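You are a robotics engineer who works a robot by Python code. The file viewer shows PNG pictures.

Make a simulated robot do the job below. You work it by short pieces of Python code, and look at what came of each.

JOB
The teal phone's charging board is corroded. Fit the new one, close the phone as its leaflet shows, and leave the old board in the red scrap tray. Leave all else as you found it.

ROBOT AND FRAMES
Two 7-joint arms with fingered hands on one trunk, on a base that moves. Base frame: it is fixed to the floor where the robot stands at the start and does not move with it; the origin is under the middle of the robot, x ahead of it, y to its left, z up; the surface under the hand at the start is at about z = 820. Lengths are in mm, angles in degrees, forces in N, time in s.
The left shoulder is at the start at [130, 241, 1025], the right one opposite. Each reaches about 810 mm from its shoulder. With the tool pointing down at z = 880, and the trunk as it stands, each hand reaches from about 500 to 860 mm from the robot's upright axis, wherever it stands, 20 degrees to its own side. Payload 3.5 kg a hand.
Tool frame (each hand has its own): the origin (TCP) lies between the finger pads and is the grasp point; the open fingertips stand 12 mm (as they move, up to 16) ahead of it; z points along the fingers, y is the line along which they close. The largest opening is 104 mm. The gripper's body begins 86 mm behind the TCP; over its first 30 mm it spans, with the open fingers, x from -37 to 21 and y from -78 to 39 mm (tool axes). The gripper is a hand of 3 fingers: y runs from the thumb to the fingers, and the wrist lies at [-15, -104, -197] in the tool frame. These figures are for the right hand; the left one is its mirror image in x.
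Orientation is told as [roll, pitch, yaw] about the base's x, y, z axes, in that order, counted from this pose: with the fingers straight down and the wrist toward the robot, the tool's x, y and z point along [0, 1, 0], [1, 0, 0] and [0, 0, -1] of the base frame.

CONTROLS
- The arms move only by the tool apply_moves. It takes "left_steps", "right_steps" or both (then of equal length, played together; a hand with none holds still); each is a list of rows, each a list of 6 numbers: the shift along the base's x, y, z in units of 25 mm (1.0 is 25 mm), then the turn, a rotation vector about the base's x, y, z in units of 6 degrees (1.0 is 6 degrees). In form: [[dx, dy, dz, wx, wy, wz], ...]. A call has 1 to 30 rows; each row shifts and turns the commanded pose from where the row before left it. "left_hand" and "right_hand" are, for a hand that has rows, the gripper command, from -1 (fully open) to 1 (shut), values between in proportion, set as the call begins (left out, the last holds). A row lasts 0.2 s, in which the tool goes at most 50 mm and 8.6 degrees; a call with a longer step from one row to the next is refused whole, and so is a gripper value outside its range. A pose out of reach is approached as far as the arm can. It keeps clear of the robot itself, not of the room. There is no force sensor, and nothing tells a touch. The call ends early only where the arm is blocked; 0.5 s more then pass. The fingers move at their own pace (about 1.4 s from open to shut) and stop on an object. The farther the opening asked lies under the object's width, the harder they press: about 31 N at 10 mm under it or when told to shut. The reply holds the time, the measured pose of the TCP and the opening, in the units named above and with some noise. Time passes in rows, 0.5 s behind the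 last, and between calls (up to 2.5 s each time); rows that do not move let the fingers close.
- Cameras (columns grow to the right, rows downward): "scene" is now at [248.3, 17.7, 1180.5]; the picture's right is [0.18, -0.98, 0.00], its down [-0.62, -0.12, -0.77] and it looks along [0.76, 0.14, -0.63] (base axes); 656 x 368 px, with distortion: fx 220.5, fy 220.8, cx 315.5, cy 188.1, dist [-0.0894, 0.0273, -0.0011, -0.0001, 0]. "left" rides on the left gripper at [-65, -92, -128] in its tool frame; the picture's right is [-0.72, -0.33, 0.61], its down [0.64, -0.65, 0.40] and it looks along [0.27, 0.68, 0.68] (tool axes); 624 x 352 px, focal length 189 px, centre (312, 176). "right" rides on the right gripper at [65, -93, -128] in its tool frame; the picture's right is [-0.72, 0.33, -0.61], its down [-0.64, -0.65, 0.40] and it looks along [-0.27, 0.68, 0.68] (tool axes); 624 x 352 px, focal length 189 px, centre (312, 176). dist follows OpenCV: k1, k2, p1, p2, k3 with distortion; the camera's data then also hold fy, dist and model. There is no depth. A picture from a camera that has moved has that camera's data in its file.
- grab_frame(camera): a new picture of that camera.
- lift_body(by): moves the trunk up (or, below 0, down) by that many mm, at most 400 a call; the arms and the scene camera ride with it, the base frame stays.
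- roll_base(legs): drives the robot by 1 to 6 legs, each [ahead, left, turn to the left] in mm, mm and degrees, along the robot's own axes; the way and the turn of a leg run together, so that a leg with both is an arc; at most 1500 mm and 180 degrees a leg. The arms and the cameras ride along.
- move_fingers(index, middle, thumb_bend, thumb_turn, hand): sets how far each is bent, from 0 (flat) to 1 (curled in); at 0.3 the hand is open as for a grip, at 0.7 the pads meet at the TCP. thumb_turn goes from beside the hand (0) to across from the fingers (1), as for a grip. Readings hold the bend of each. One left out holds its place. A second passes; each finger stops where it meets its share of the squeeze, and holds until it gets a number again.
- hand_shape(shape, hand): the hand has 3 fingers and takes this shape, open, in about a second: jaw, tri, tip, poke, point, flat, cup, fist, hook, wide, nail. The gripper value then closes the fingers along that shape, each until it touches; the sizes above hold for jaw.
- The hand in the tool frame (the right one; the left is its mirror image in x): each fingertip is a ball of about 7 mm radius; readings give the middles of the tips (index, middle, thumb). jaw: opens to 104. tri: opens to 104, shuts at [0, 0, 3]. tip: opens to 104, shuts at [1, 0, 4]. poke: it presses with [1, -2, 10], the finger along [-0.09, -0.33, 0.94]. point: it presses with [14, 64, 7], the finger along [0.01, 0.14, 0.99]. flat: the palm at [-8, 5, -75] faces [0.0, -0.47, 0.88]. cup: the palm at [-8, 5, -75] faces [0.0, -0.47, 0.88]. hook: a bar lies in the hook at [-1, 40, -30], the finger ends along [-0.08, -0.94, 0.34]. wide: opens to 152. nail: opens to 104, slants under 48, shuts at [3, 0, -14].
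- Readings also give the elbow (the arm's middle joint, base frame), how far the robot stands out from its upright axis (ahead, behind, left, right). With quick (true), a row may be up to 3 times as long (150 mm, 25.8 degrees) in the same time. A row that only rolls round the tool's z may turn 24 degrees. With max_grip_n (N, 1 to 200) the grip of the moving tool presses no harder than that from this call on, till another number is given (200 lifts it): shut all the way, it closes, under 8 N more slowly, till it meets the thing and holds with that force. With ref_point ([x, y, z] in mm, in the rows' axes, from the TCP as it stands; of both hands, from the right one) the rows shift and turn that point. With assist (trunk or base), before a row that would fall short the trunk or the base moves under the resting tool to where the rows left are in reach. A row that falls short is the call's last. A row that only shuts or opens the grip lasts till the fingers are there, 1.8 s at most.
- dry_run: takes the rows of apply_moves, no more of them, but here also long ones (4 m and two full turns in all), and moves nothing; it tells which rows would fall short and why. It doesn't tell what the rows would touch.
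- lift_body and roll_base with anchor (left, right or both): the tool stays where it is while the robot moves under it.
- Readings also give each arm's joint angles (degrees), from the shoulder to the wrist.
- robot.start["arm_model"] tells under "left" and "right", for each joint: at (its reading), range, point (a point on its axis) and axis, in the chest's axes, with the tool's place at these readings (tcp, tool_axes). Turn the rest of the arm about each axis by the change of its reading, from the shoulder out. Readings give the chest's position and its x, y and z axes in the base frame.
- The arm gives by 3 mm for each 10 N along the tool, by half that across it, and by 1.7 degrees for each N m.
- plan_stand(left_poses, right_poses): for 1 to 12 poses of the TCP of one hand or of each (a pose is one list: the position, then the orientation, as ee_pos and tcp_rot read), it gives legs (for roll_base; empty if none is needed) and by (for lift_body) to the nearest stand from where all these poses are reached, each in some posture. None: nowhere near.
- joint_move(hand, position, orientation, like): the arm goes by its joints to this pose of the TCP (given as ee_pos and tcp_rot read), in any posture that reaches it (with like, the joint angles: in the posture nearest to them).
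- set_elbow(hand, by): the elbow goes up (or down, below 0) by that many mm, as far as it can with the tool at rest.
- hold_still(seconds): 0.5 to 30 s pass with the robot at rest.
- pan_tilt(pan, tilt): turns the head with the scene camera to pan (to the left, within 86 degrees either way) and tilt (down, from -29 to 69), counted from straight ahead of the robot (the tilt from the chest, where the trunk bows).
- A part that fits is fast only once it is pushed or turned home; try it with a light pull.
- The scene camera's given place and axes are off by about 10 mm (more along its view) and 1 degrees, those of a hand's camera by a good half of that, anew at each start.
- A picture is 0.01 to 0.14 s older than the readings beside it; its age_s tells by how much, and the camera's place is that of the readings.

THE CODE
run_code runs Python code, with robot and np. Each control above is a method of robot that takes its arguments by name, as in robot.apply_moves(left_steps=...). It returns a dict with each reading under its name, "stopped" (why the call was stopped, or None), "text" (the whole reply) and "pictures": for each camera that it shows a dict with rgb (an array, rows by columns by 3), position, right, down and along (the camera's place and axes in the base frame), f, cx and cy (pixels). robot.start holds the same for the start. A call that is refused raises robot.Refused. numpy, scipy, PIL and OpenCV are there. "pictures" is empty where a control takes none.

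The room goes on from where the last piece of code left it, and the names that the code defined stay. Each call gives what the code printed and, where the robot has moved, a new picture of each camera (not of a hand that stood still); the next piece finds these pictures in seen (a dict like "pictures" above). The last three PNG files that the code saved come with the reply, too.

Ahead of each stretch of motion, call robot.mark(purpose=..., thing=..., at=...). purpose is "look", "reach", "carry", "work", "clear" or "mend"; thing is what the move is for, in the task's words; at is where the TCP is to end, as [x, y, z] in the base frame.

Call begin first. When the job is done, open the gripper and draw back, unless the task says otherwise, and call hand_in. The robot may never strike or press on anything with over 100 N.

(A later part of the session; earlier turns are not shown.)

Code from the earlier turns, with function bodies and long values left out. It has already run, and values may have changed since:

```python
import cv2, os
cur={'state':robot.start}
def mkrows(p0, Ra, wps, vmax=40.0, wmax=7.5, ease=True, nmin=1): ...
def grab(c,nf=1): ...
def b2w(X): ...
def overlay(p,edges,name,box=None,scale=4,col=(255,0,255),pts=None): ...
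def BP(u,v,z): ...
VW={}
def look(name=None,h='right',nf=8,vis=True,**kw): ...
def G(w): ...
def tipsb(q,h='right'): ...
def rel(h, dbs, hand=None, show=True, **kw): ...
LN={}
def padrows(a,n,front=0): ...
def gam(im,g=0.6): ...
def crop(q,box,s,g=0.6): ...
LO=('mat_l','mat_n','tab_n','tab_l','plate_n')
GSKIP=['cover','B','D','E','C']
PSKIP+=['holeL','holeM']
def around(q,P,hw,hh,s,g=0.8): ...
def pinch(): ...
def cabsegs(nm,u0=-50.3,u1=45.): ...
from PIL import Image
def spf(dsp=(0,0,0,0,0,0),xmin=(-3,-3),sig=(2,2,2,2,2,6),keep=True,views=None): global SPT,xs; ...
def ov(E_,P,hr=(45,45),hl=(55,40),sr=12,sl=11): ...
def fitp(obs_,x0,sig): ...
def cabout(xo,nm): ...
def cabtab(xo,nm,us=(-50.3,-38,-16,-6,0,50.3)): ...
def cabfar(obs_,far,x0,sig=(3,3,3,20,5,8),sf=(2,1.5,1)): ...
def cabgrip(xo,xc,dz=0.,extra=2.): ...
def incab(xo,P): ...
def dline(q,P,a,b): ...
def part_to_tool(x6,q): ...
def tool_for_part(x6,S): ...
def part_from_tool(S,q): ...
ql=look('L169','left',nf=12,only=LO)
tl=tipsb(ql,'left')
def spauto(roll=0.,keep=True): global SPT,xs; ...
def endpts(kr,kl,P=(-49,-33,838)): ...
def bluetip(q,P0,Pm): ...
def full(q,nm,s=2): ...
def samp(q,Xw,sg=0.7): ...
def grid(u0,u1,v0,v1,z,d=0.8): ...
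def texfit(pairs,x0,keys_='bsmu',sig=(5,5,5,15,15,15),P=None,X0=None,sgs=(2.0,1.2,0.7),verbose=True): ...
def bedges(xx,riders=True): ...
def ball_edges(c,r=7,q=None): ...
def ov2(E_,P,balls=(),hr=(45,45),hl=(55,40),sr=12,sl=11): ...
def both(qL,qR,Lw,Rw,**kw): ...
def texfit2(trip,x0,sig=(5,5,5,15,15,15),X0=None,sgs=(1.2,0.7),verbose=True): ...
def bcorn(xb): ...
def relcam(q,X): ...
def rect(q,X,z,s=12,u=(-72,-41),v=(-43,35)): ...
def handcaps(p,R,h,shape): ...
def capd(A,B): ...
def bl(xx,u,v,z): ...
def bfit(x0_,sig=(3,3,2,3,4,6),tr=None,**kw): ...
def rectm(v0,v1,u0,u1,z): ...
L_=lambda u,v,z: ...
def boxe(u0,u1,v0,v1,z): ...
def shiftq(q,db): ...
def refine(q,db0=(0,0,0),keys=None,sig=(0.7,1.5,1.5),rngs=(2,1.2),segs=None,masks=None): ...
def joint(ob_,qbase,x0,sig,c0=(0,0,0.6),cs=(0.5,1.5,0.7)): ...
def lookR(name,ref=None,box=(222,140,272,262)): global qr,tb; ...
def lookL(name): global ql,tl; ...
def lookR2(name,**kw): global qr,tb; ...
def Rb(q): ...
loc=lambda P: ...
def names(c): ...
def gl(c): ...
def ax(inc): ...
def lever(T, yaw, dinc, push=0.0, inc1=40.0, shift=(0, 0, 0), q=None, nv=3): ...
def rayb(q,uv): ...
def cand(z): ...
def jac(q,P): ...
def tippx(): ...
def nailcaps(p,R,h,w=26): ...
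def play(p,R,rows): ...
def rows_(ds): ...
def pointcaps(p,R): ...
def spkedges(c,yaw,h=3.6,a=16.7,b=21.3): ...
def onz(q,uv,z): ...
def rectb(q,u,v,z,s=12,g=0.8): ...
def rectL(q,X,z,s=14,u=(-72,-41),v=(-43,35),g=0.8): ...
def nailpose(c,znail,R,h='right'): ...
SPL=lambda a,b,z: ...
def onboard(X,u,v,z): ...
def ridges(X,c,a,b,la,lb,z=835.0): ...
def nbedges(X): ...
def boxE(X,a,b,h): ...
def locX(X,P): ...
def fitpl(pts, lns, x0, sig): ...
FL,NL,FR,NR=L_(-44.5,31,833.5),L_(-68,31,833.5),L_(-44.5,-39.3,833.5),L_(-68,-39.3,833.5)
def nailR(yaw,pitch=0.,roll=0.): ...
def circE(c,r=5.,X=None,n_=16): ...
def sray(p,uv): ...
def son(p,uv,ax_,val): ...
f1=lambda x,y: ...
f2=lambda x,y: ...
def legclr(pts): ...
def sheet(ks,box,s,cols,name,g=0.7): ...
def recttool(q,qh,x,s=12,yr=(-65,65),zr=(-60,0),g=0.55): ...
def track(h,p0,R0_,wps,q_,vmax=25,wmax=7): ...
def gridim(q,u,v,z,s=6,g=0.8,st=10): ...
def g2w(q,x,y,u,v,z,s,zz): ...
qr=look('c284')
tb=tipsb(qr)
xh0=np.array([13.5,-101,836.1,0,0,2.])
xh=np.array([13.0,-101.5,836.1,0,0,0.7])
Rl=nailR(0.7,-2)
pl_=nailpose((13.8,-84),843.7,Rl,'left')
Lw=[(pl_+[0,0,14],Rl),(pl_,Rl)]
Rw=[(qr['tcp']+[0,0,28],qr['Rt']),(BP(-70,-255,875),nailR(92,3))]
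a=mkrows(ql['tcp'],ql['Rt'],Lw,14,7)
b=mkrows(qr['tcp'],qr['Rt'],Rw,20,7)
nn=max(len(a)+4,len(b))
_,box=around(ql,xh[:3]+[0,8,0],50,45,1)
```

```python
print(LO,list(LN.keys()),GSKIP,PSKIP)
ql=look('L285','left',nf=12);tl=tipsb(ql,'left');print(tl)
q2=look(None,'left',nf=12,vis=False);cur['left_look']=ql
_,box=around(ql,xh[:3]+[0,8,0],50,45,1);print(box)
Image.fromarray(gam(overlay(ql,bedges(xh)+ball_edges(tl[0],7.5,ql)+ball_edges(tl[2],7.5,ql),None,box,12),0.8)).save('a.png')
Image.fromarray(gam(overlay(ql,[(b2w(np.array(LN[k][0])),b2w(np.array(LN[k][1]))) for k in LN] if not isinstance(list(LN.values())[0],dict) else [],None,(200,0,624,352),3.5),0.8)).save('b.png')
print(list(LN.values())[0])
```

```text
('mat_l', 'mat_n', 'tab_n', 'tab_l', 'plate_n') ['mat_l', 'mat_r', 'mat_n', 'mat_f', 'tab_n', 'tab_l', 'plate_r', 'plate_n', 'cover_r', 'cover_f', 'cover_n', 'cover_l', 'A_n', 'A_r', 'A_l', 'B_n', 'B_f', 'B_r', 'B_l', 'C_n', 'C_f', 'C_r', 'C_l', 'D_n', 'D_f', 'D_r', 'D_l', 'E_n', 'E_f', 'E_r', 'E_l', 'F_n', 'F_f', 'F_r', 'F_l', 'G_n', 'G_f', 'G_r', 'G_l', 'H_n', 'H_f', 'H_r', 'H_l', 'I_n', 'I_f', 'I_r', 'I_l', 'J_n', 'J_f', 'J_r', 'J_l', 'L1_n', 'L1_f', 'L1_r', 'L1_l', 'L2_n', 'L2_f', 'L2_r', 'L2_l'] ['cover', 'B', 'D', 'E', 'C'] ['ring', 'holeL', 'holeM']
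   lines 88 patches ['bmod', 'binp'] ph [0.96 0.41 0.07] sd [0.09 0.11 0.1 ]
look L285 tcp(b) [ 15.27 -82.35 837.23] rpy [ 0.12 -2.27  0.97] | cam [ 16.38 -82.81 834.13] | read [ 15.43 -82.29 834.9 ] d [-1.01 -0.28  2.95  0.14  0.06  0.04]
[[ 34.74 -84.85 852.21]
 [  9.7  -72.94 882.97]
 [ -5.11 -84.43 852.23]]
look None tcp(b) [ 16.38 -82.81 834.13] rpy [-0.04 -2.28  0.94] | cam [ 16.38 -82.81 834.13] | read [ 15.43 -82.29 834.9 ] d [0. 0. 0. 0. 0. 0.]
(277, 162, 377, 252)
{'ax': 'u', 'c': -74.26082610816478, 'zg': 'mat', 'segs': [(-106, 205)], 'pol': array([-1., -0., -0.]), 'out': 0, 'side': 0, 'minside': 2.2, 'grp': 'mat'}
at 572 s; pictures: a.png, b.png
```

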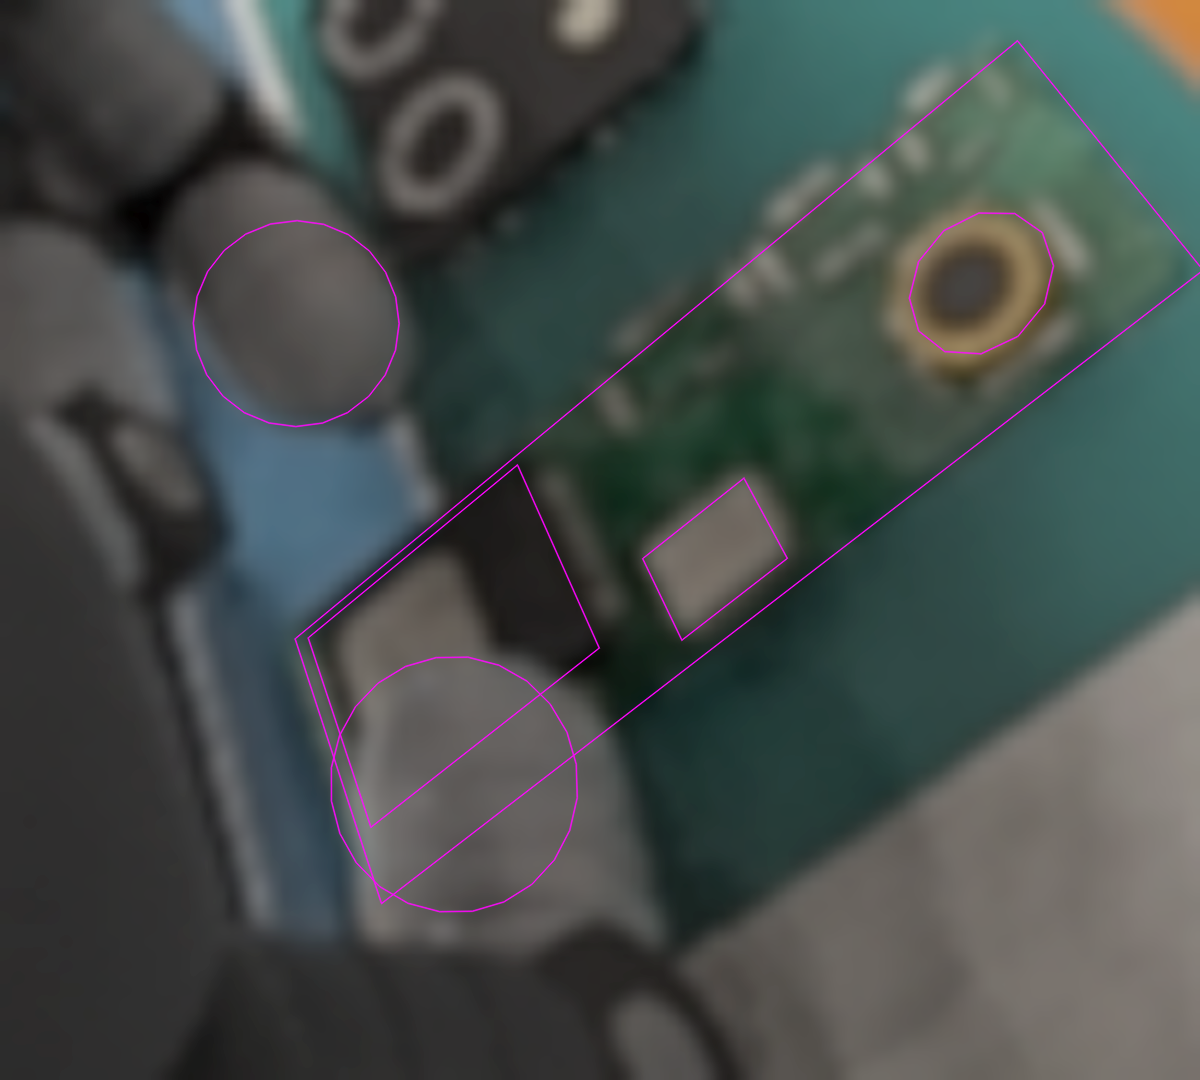

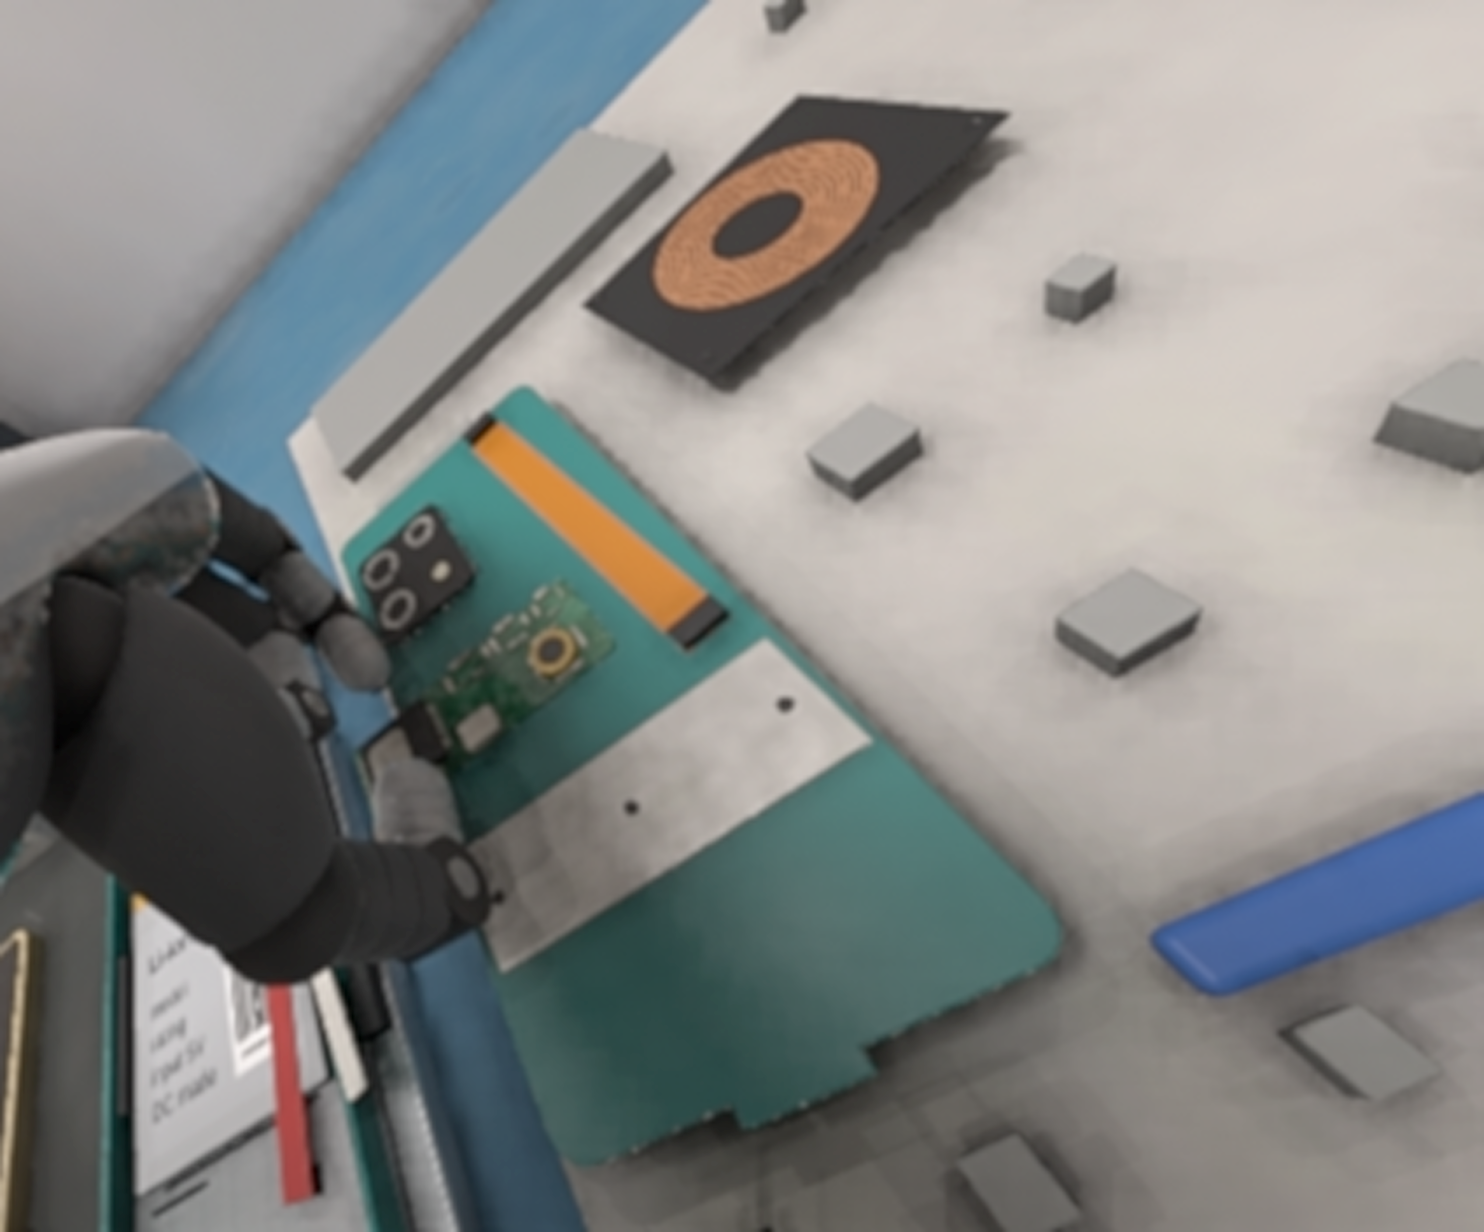

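```python
rel('left',[(-0.5,0.6,-2.5),(-0.3,0.4,-3.2),(0,0,-1.6)])
ql=look('L286','left',nf=12);tl=tipsb(ql,'left');print(tl)
_,box=around(ql,xh[:3]+[0,8,0],50,45,1);print(box)
Image.fromarray(gam(overlay(ql,bedges(xh)+ball_edges(tl[0],7.5,ql)+ball_edges(tl[2],7.5,ql),None,box,12),0.7)).save('a.png')
```

```text
t 573.3 stop None [ 15.97 -82.27 829.2 ] [0.1, -2.2, 20.4] w 24.7 [[-2.1, 18.9, -12.9], [9.6, -3.6, -45.9], [-1.7, -19.8, -15.8]]
   lines 82 patches ['bmod', 'binp'] ph [ 1.02  0.11 -0.03] sd [0.08 0.09 0.11]
look L286 tcp(b) [ 14.43 -82.34 830.15] rpy [ 0.06 -2.27  0.98] | cam [ 14.12 -83.18 827.93] | read [ 15.97 -82.27 829.2 ] d [ 0.07  0.85  2.23  0.02  0.03 -0.  ]
[[ 32.83 -84.14 843.79]
 [  8.85 -72.88 875.88]
 [ -5.95 -84.41 845.16]]
(272, 158, 372, 248)
at 573 s; pictures: scene, left, a.png
```

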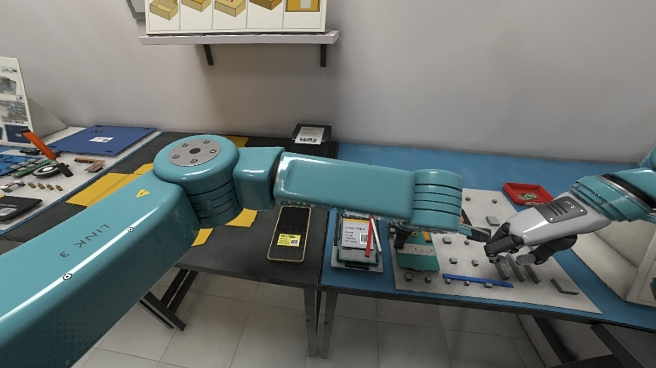

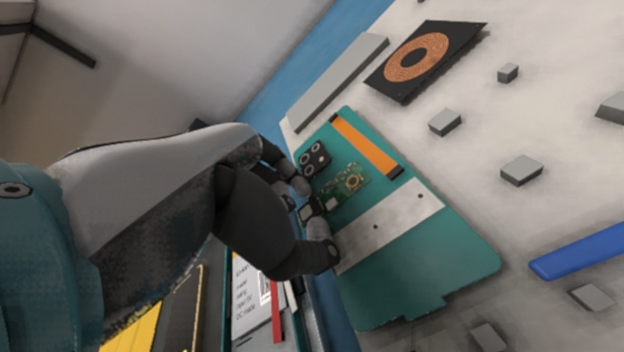

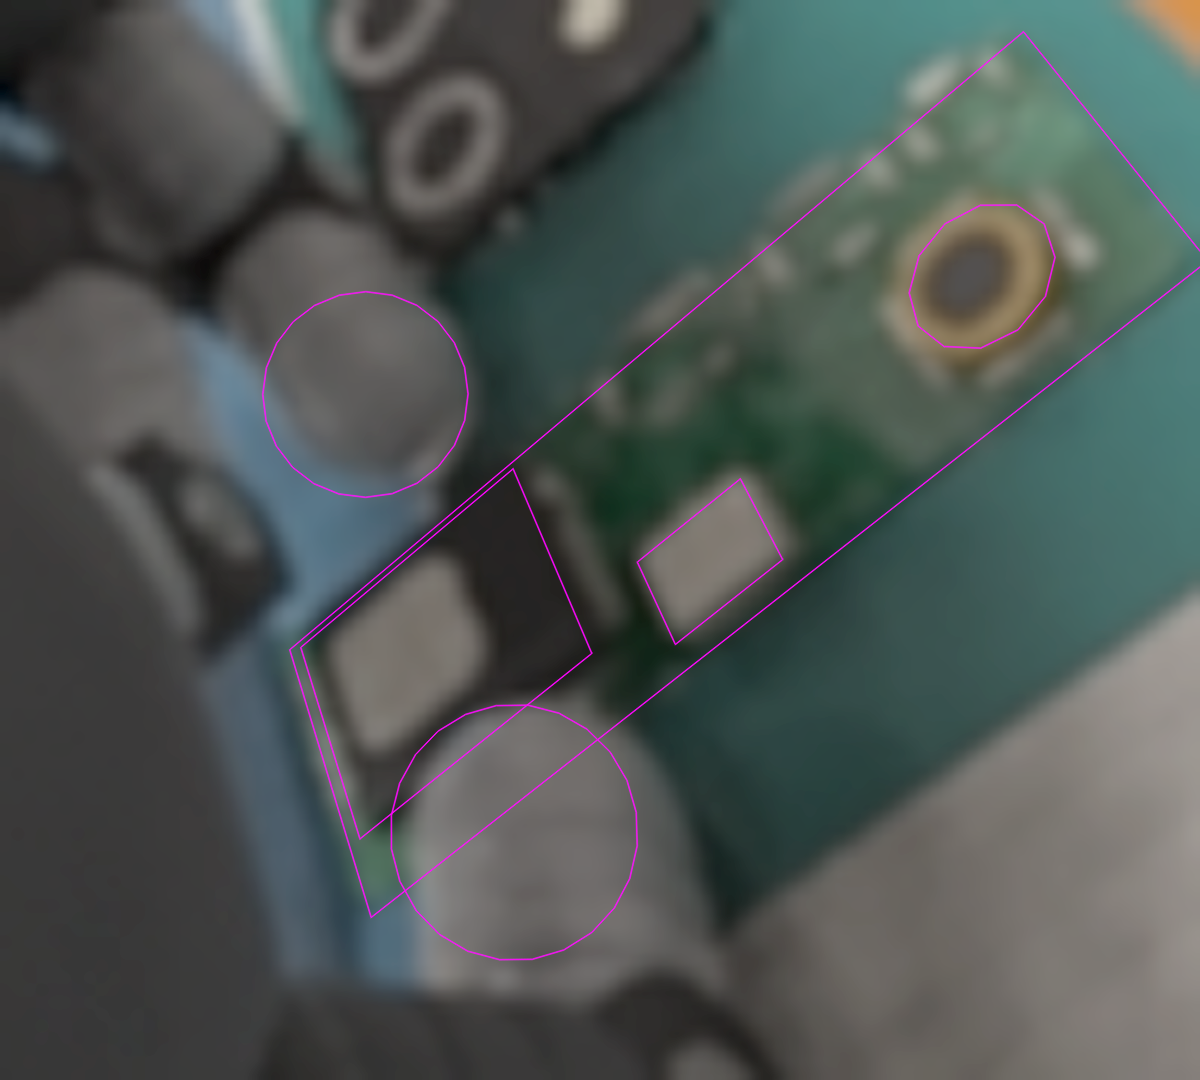

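```python
rel('left',[(0,0,-0.4)],hand=1,max_grip_n=6)
rel('left',[(0,0,0)])
ql=look('L287','left',nf=12);tl=tipsb(ql,'left');print(tl)
Image.fromarray(gam(overlay(ql,bedges(xh)+ball_edges(tl[0],7.5,ql)+ball_edges(tl[2],7.5,ql),None,box,12),0.7)).save('a.png')
```

```text
t 574.4 stop None [ 14.6  -83.16 827.7 ] [0.0, -2.3, 20.2] w 15.6 [[-3.4, 14.1, -14.3], [8.7, -3.9, -50.8], [-2.3, -17.8, -14.8]]
t 574.9 stop None [ 14.66 -82.97 827.8 ] [0.0, -2.4, 20.3] w 13.4 [[-2.7, 12.6, -14.7], [9.3, -3.7, -56.5], [-3.3, -15.3, -15.6]]
   lines 84 patches ['bmod', 'binp'] ph [ 0.95 -0.04 -0.09] sd [0.08 0.08 0.11]
look L287 tcp(b) [ 13.42 -82.53 829.43] rpy [-0.02 -2.31  0.98] | cam [ 15.61 -83.86 827.44] | read [ 14.66 -82.97 827.8 ] d [-2.36  0.47  2.03  0.02  0.06  0.01]
[[ 25.46 -85.02 844.62]
 [  7.29 -73.32 885.73]
 [ -2.44 -86.1  844.4 ]]
at 575 s; pictures: scene, left, a.png
```

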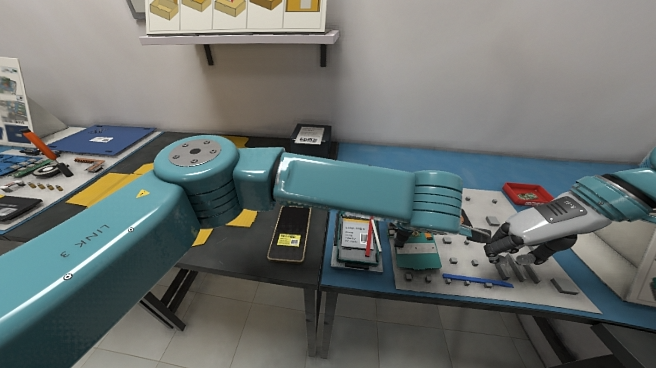

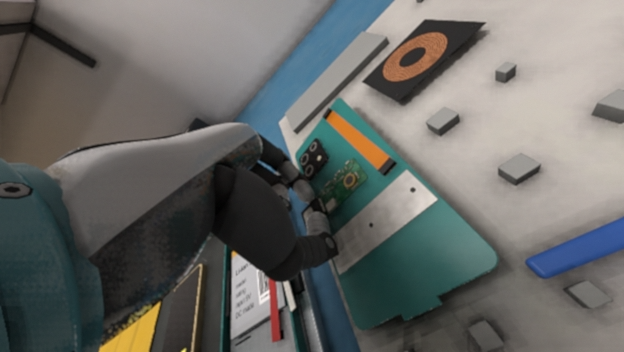

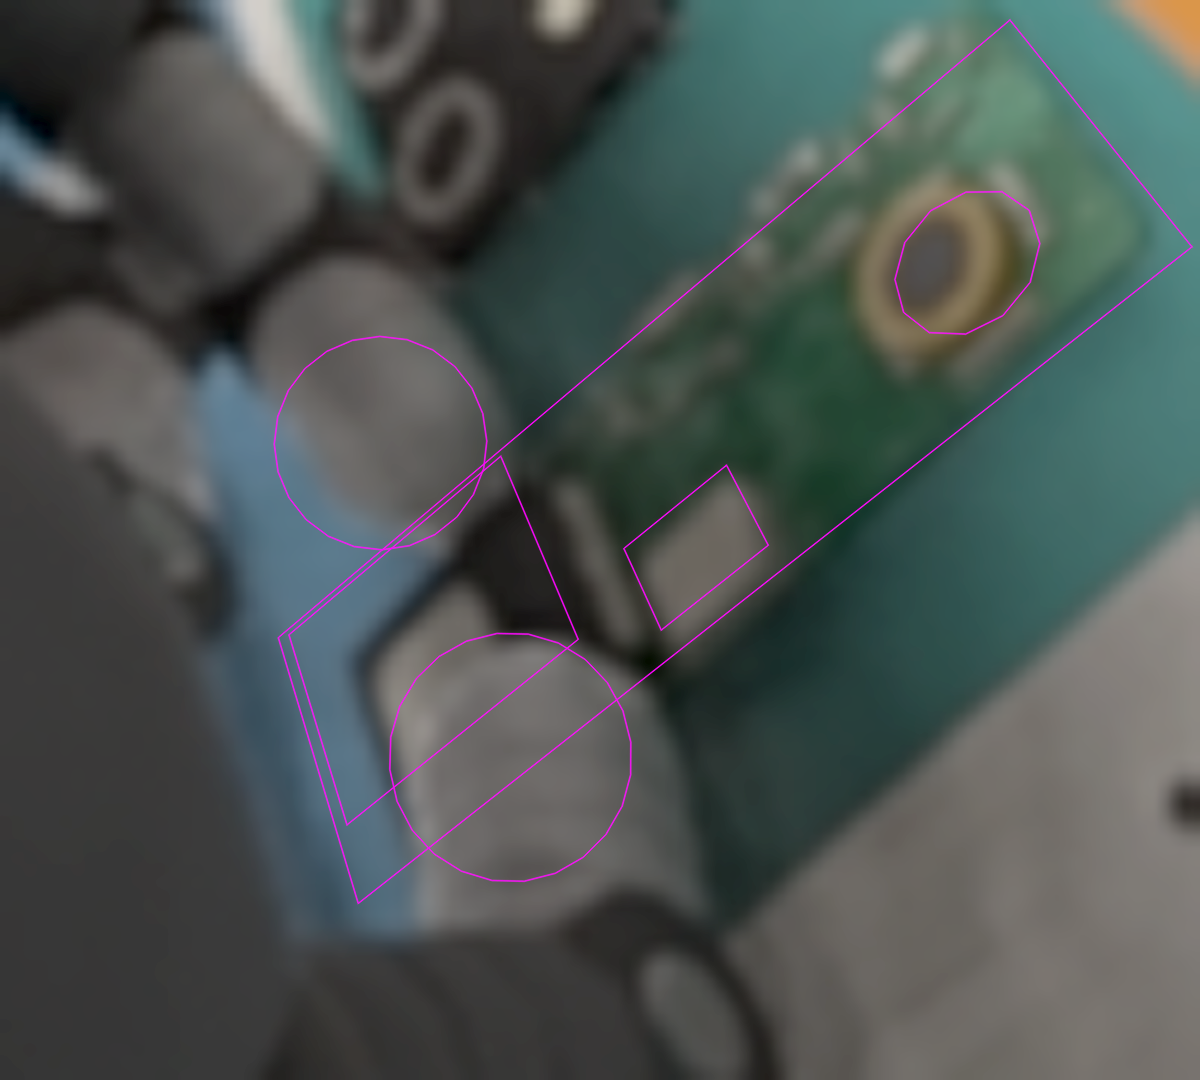

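```python
bx=(270,85,520,335)
Image.fromarray(np.hstack([crop(VW['L286'],bx,3.6,0.7),crop(VW['L287'],bx,3.6,0.7)])).save('a.png')
qr=look('c287',nf=8);
Image.fromarray(crop(qr,(290,80,420,210),8,0.7)).save('b.png')
ps=grab('scene',8);Image.fromarray(gam(cv2.resize(np.clip(ps['rgb'],0,255).astype(np.uint8)[200:290,370:470],None,fx=10,fy=10,interpolation=cv2.INTER_CUBIC),0.7)).save('s.png')
```

```text
lines 142 patches ['scrNR'] ph [0.05 0.35 0.  ] sd [0.14 0.28 0.29]
look c287 tcp(b) [ -69.03 -256.24  875.03] rpy [-0.29  2.99 91.97] | cam [ -68.57 -257.16  875.01] | read [ -67.43 -257.99  875.  ] d [-0.69  0.67 -0.01  0.04  0.07 -0.07]
at 575 s; pictures: a.png, b.png, s.png
```

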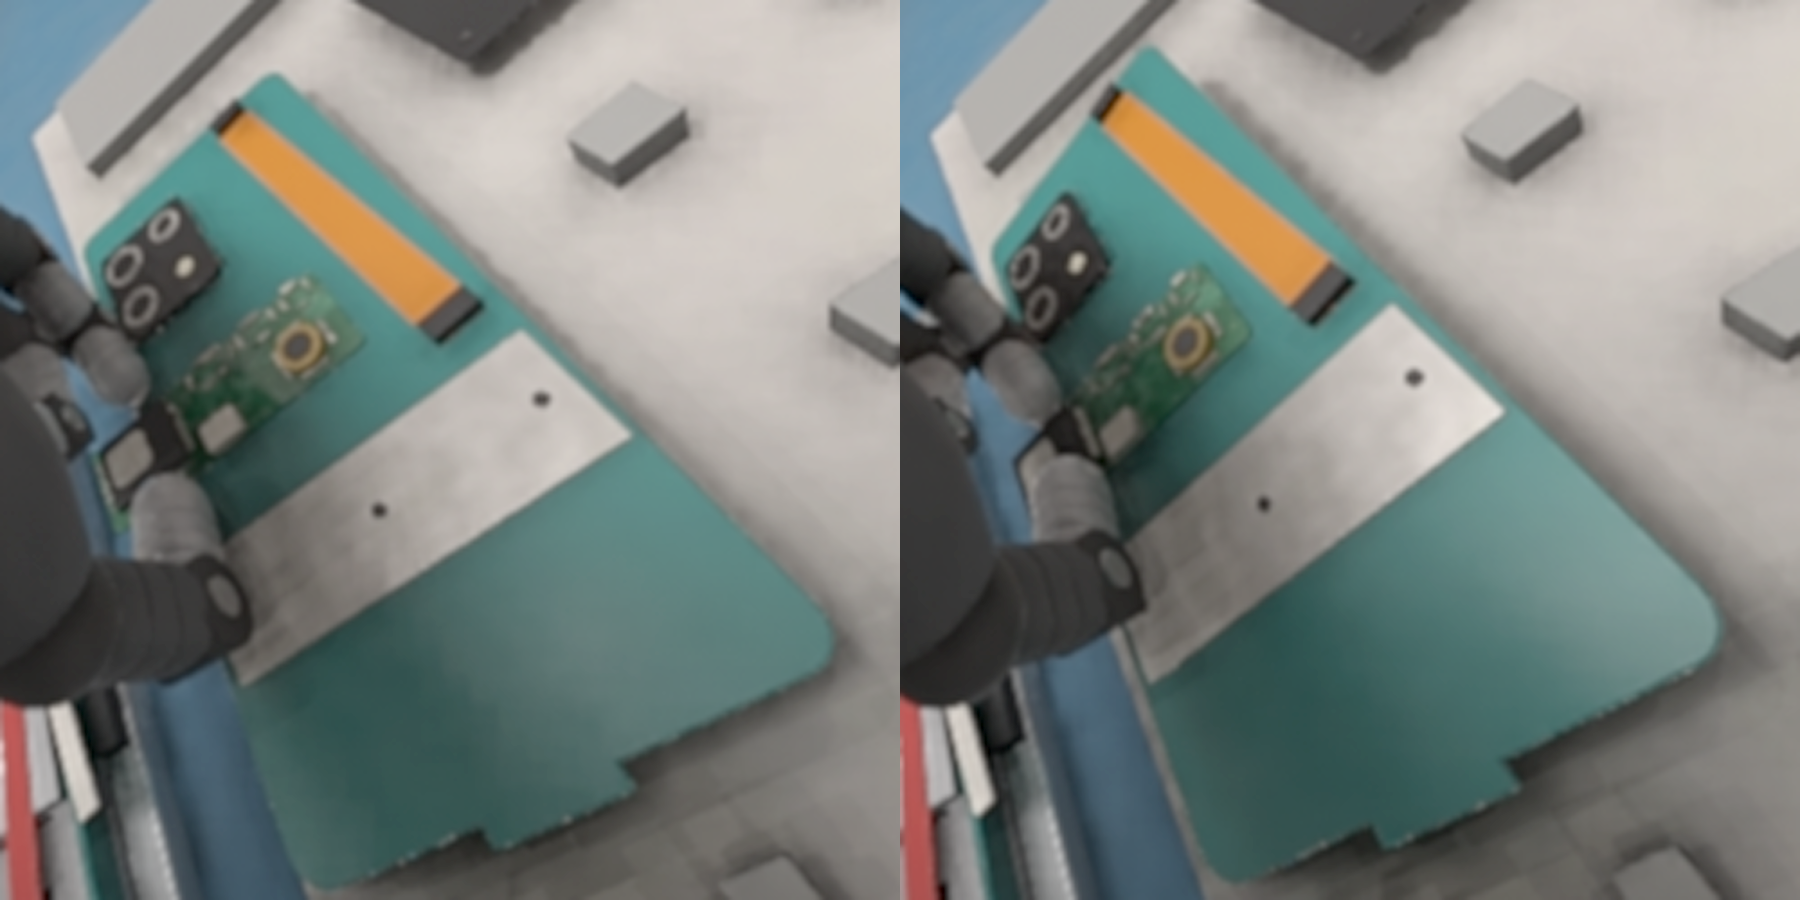

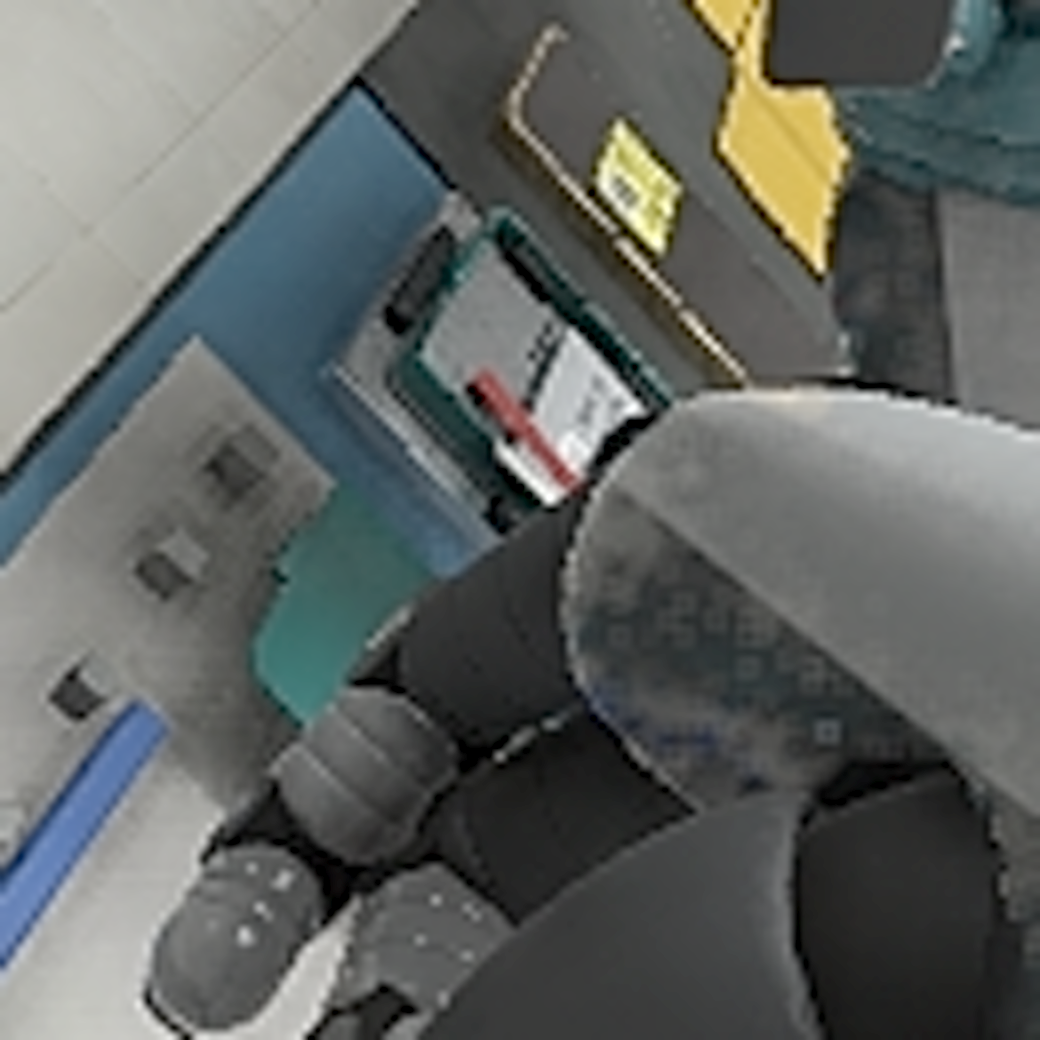

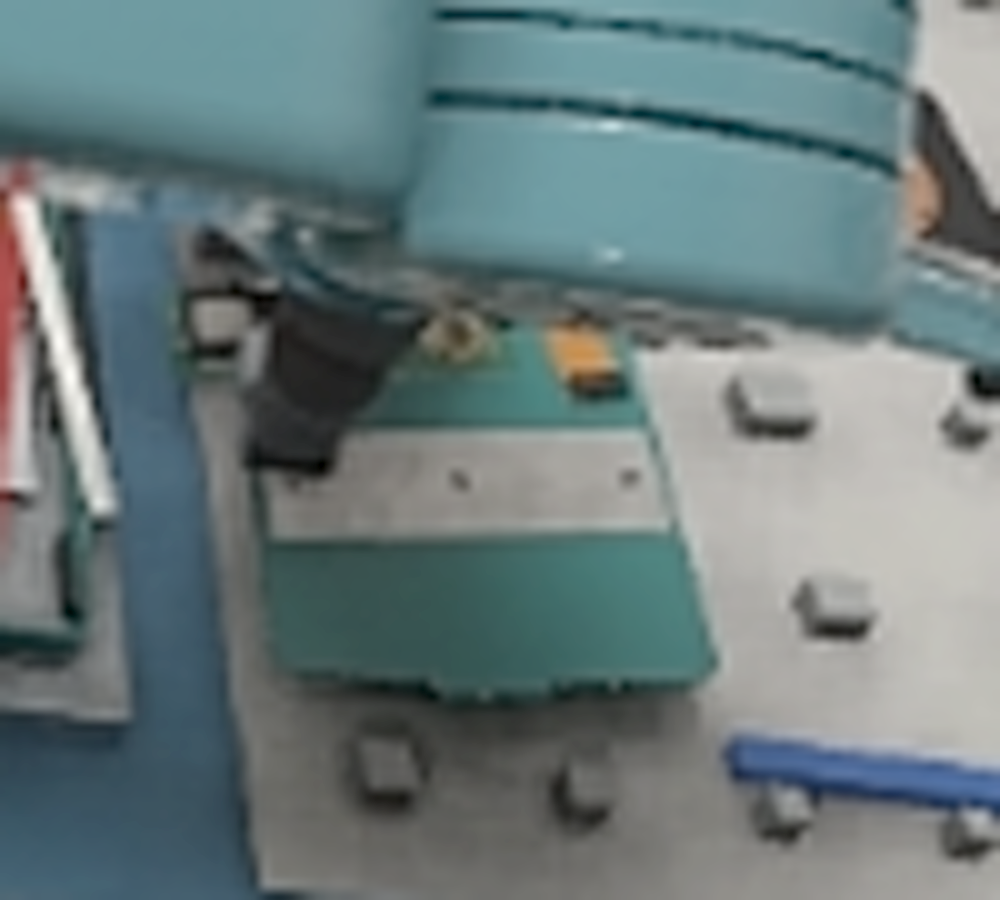

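```python
robot.mark(purpose='carry',thing='new charging board',at=[float(v) for v in BP(-50,75,865)])
rel('left',[(0,0,1),(0,0,1.5),(0,0,2),(0,0,3),(0,0,4),(0,0,4)],max_grip_n=5)
ql=look('L288','left',nf=12);tl=tipsb(ql,'left');print(tl)
Image.fromarray(np.hstack([crop(VW['L287'],bx,3.6,0.7),crop(VW['L288'],bx,3.6,0.7)])).save('a.png')
xh2=xh+[-1.5,-1,13,0,0,0]
_,box=around(ql,xh2[:3]+[0,8,0],50,45,1);print(box)
Image.fromarray(gam(overlay(ql,bedges(xh2),None,box,12),0.7)).save('b.png')
```

```text
t 576.5 stop None [ 13.62 -82.61 841.1 ] [0.0, -2.4, 20.2] w 12.6 [[-2.8, 12.9, -13.6], [9.2, -2.5, -56.2], [-3.1, -14.9, -14.8]]
   lines 86 patches ['binp'] ph [0.99 0.32 0.03] sd [0.08 0.12 0.09]
look L288 tcp(b) [ 13.93 -81.5  844.28] rpy [ 0.1  -2.24  0.93] | cam [ 15.15 -81.86 842.61] | read [ 13.62 -82.61 841.1 ] d [-1.08 -0.23  1.66  0.08  0.1  -0.01]
[[ 26.33 -84.13 858.37]
 [  9.08 -72.48 900.36]
 [ -1.49 -84.88 858.48]]
(275, 159, 375, 249)
at 577 s; pictures: scene, left, a.png, b.png
```

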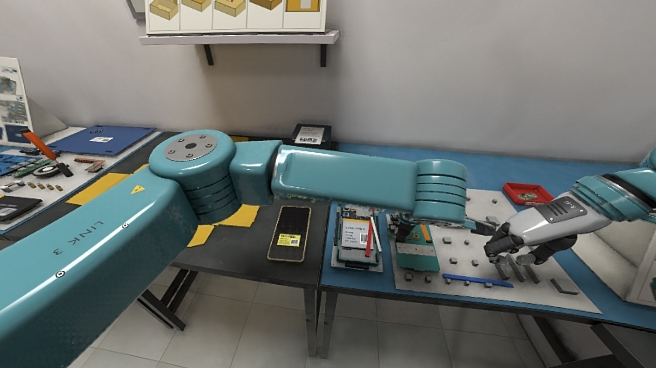

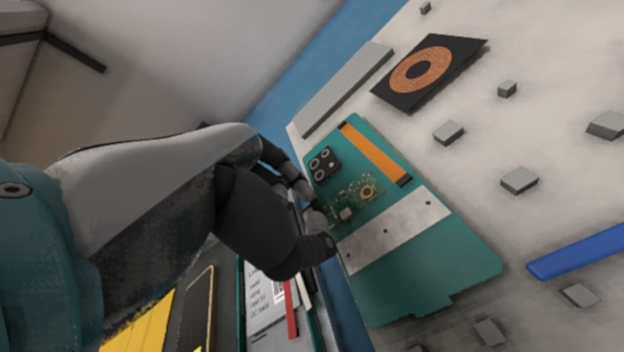

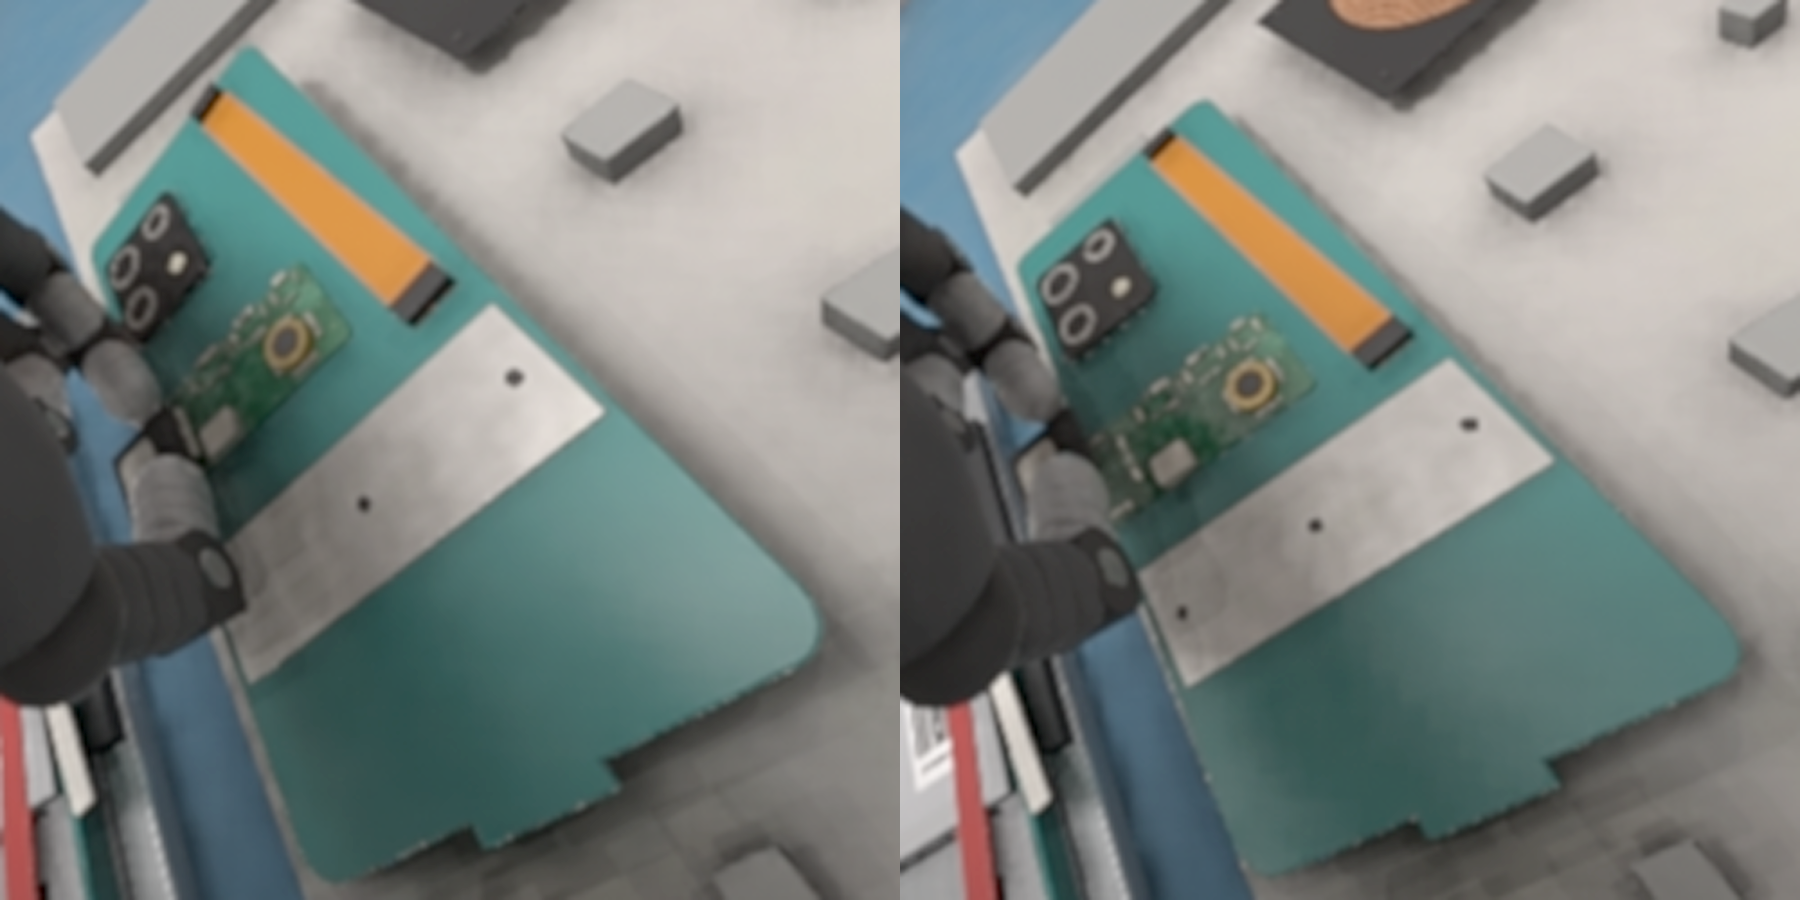

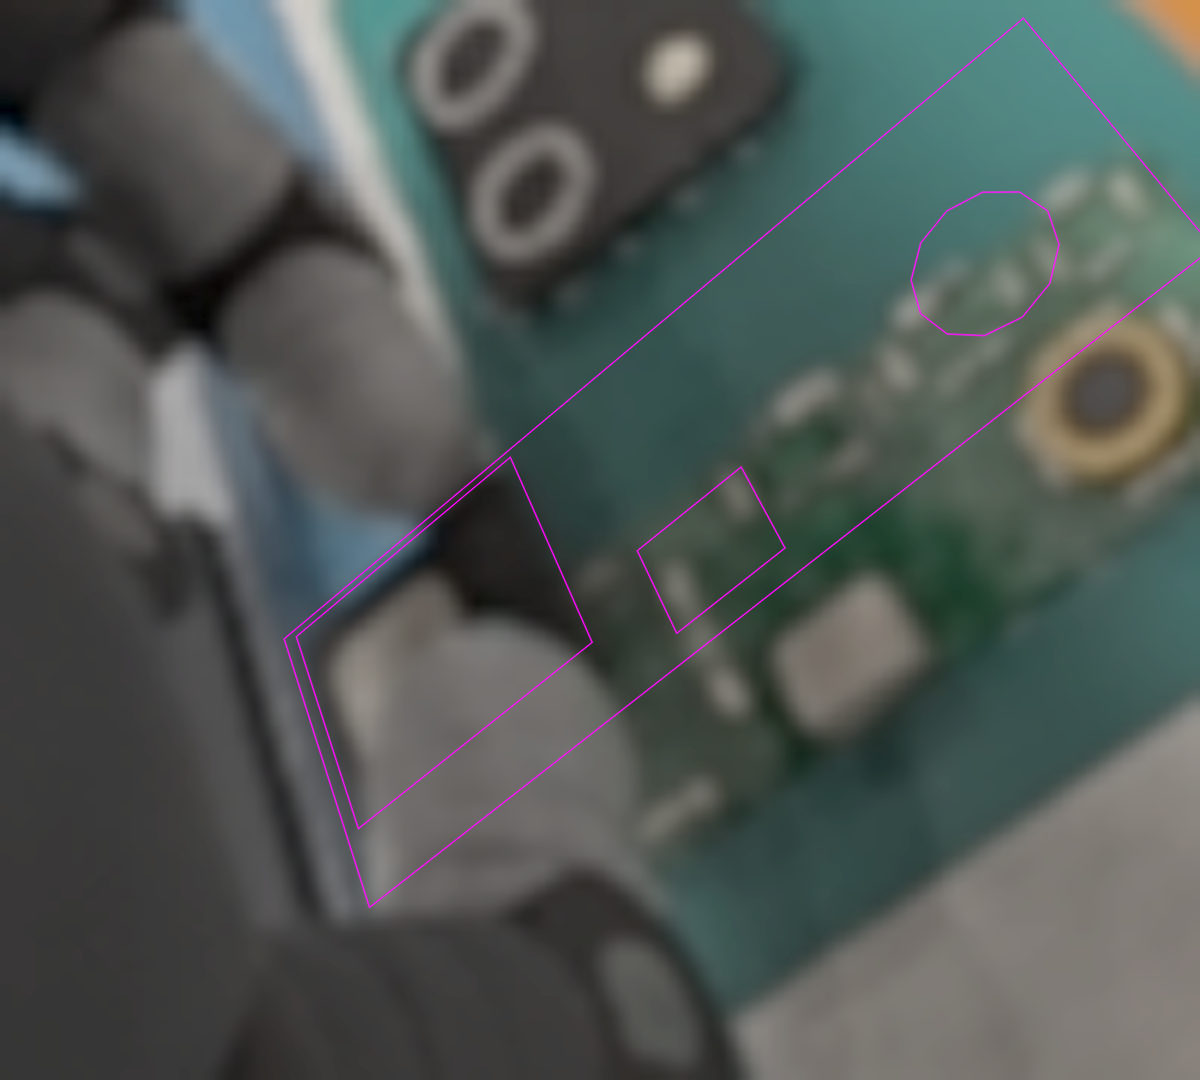

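```python
ql=look('L288','left',nf=24);tl=tipsb(ql,'left');print(tl)
box=(290,160,390,250)
zs=tl[[0,2],2].mean()-5.2
Image.fromarray(gam(overlay(ql,nbedges(xh)+boxE(np.array([12.4,-81.5,zs,0,0,1]),8.5,10.8,3.6),None,box,13),0.6)).save('a.png')
Image.fromarray(gridim(ql,(-5,35),(-145,-60),837.3,18,0.6,st=5)).save('b.png')
Image.fromarray(gridim(ql,(-5,35),(-105,-60),zs,22,0.5,st=5)).save('c.png')
```

```text
lines 86 patches ['binp'] ph [0.99 0.32 0.03] sd [0.08 0.12 0.09]
look L288 tcp(b) [ 13.93 -81.51 844.29] rpy [ 0.1  -2.24  0.93] | cam [ 15.15 -81.86 842.61] | read [ 13.62 -82.61 841.1 ] d [-1.08 -0.23  1.66  0.08  0.1  -0.01]
[[ 26.33 -84.14 858.38]
 [  9.08 -72.49 900.36]
 [ -1.49 -84.89 858.49]]
at 577 s; pictures: a.png, b.png, c.png
```

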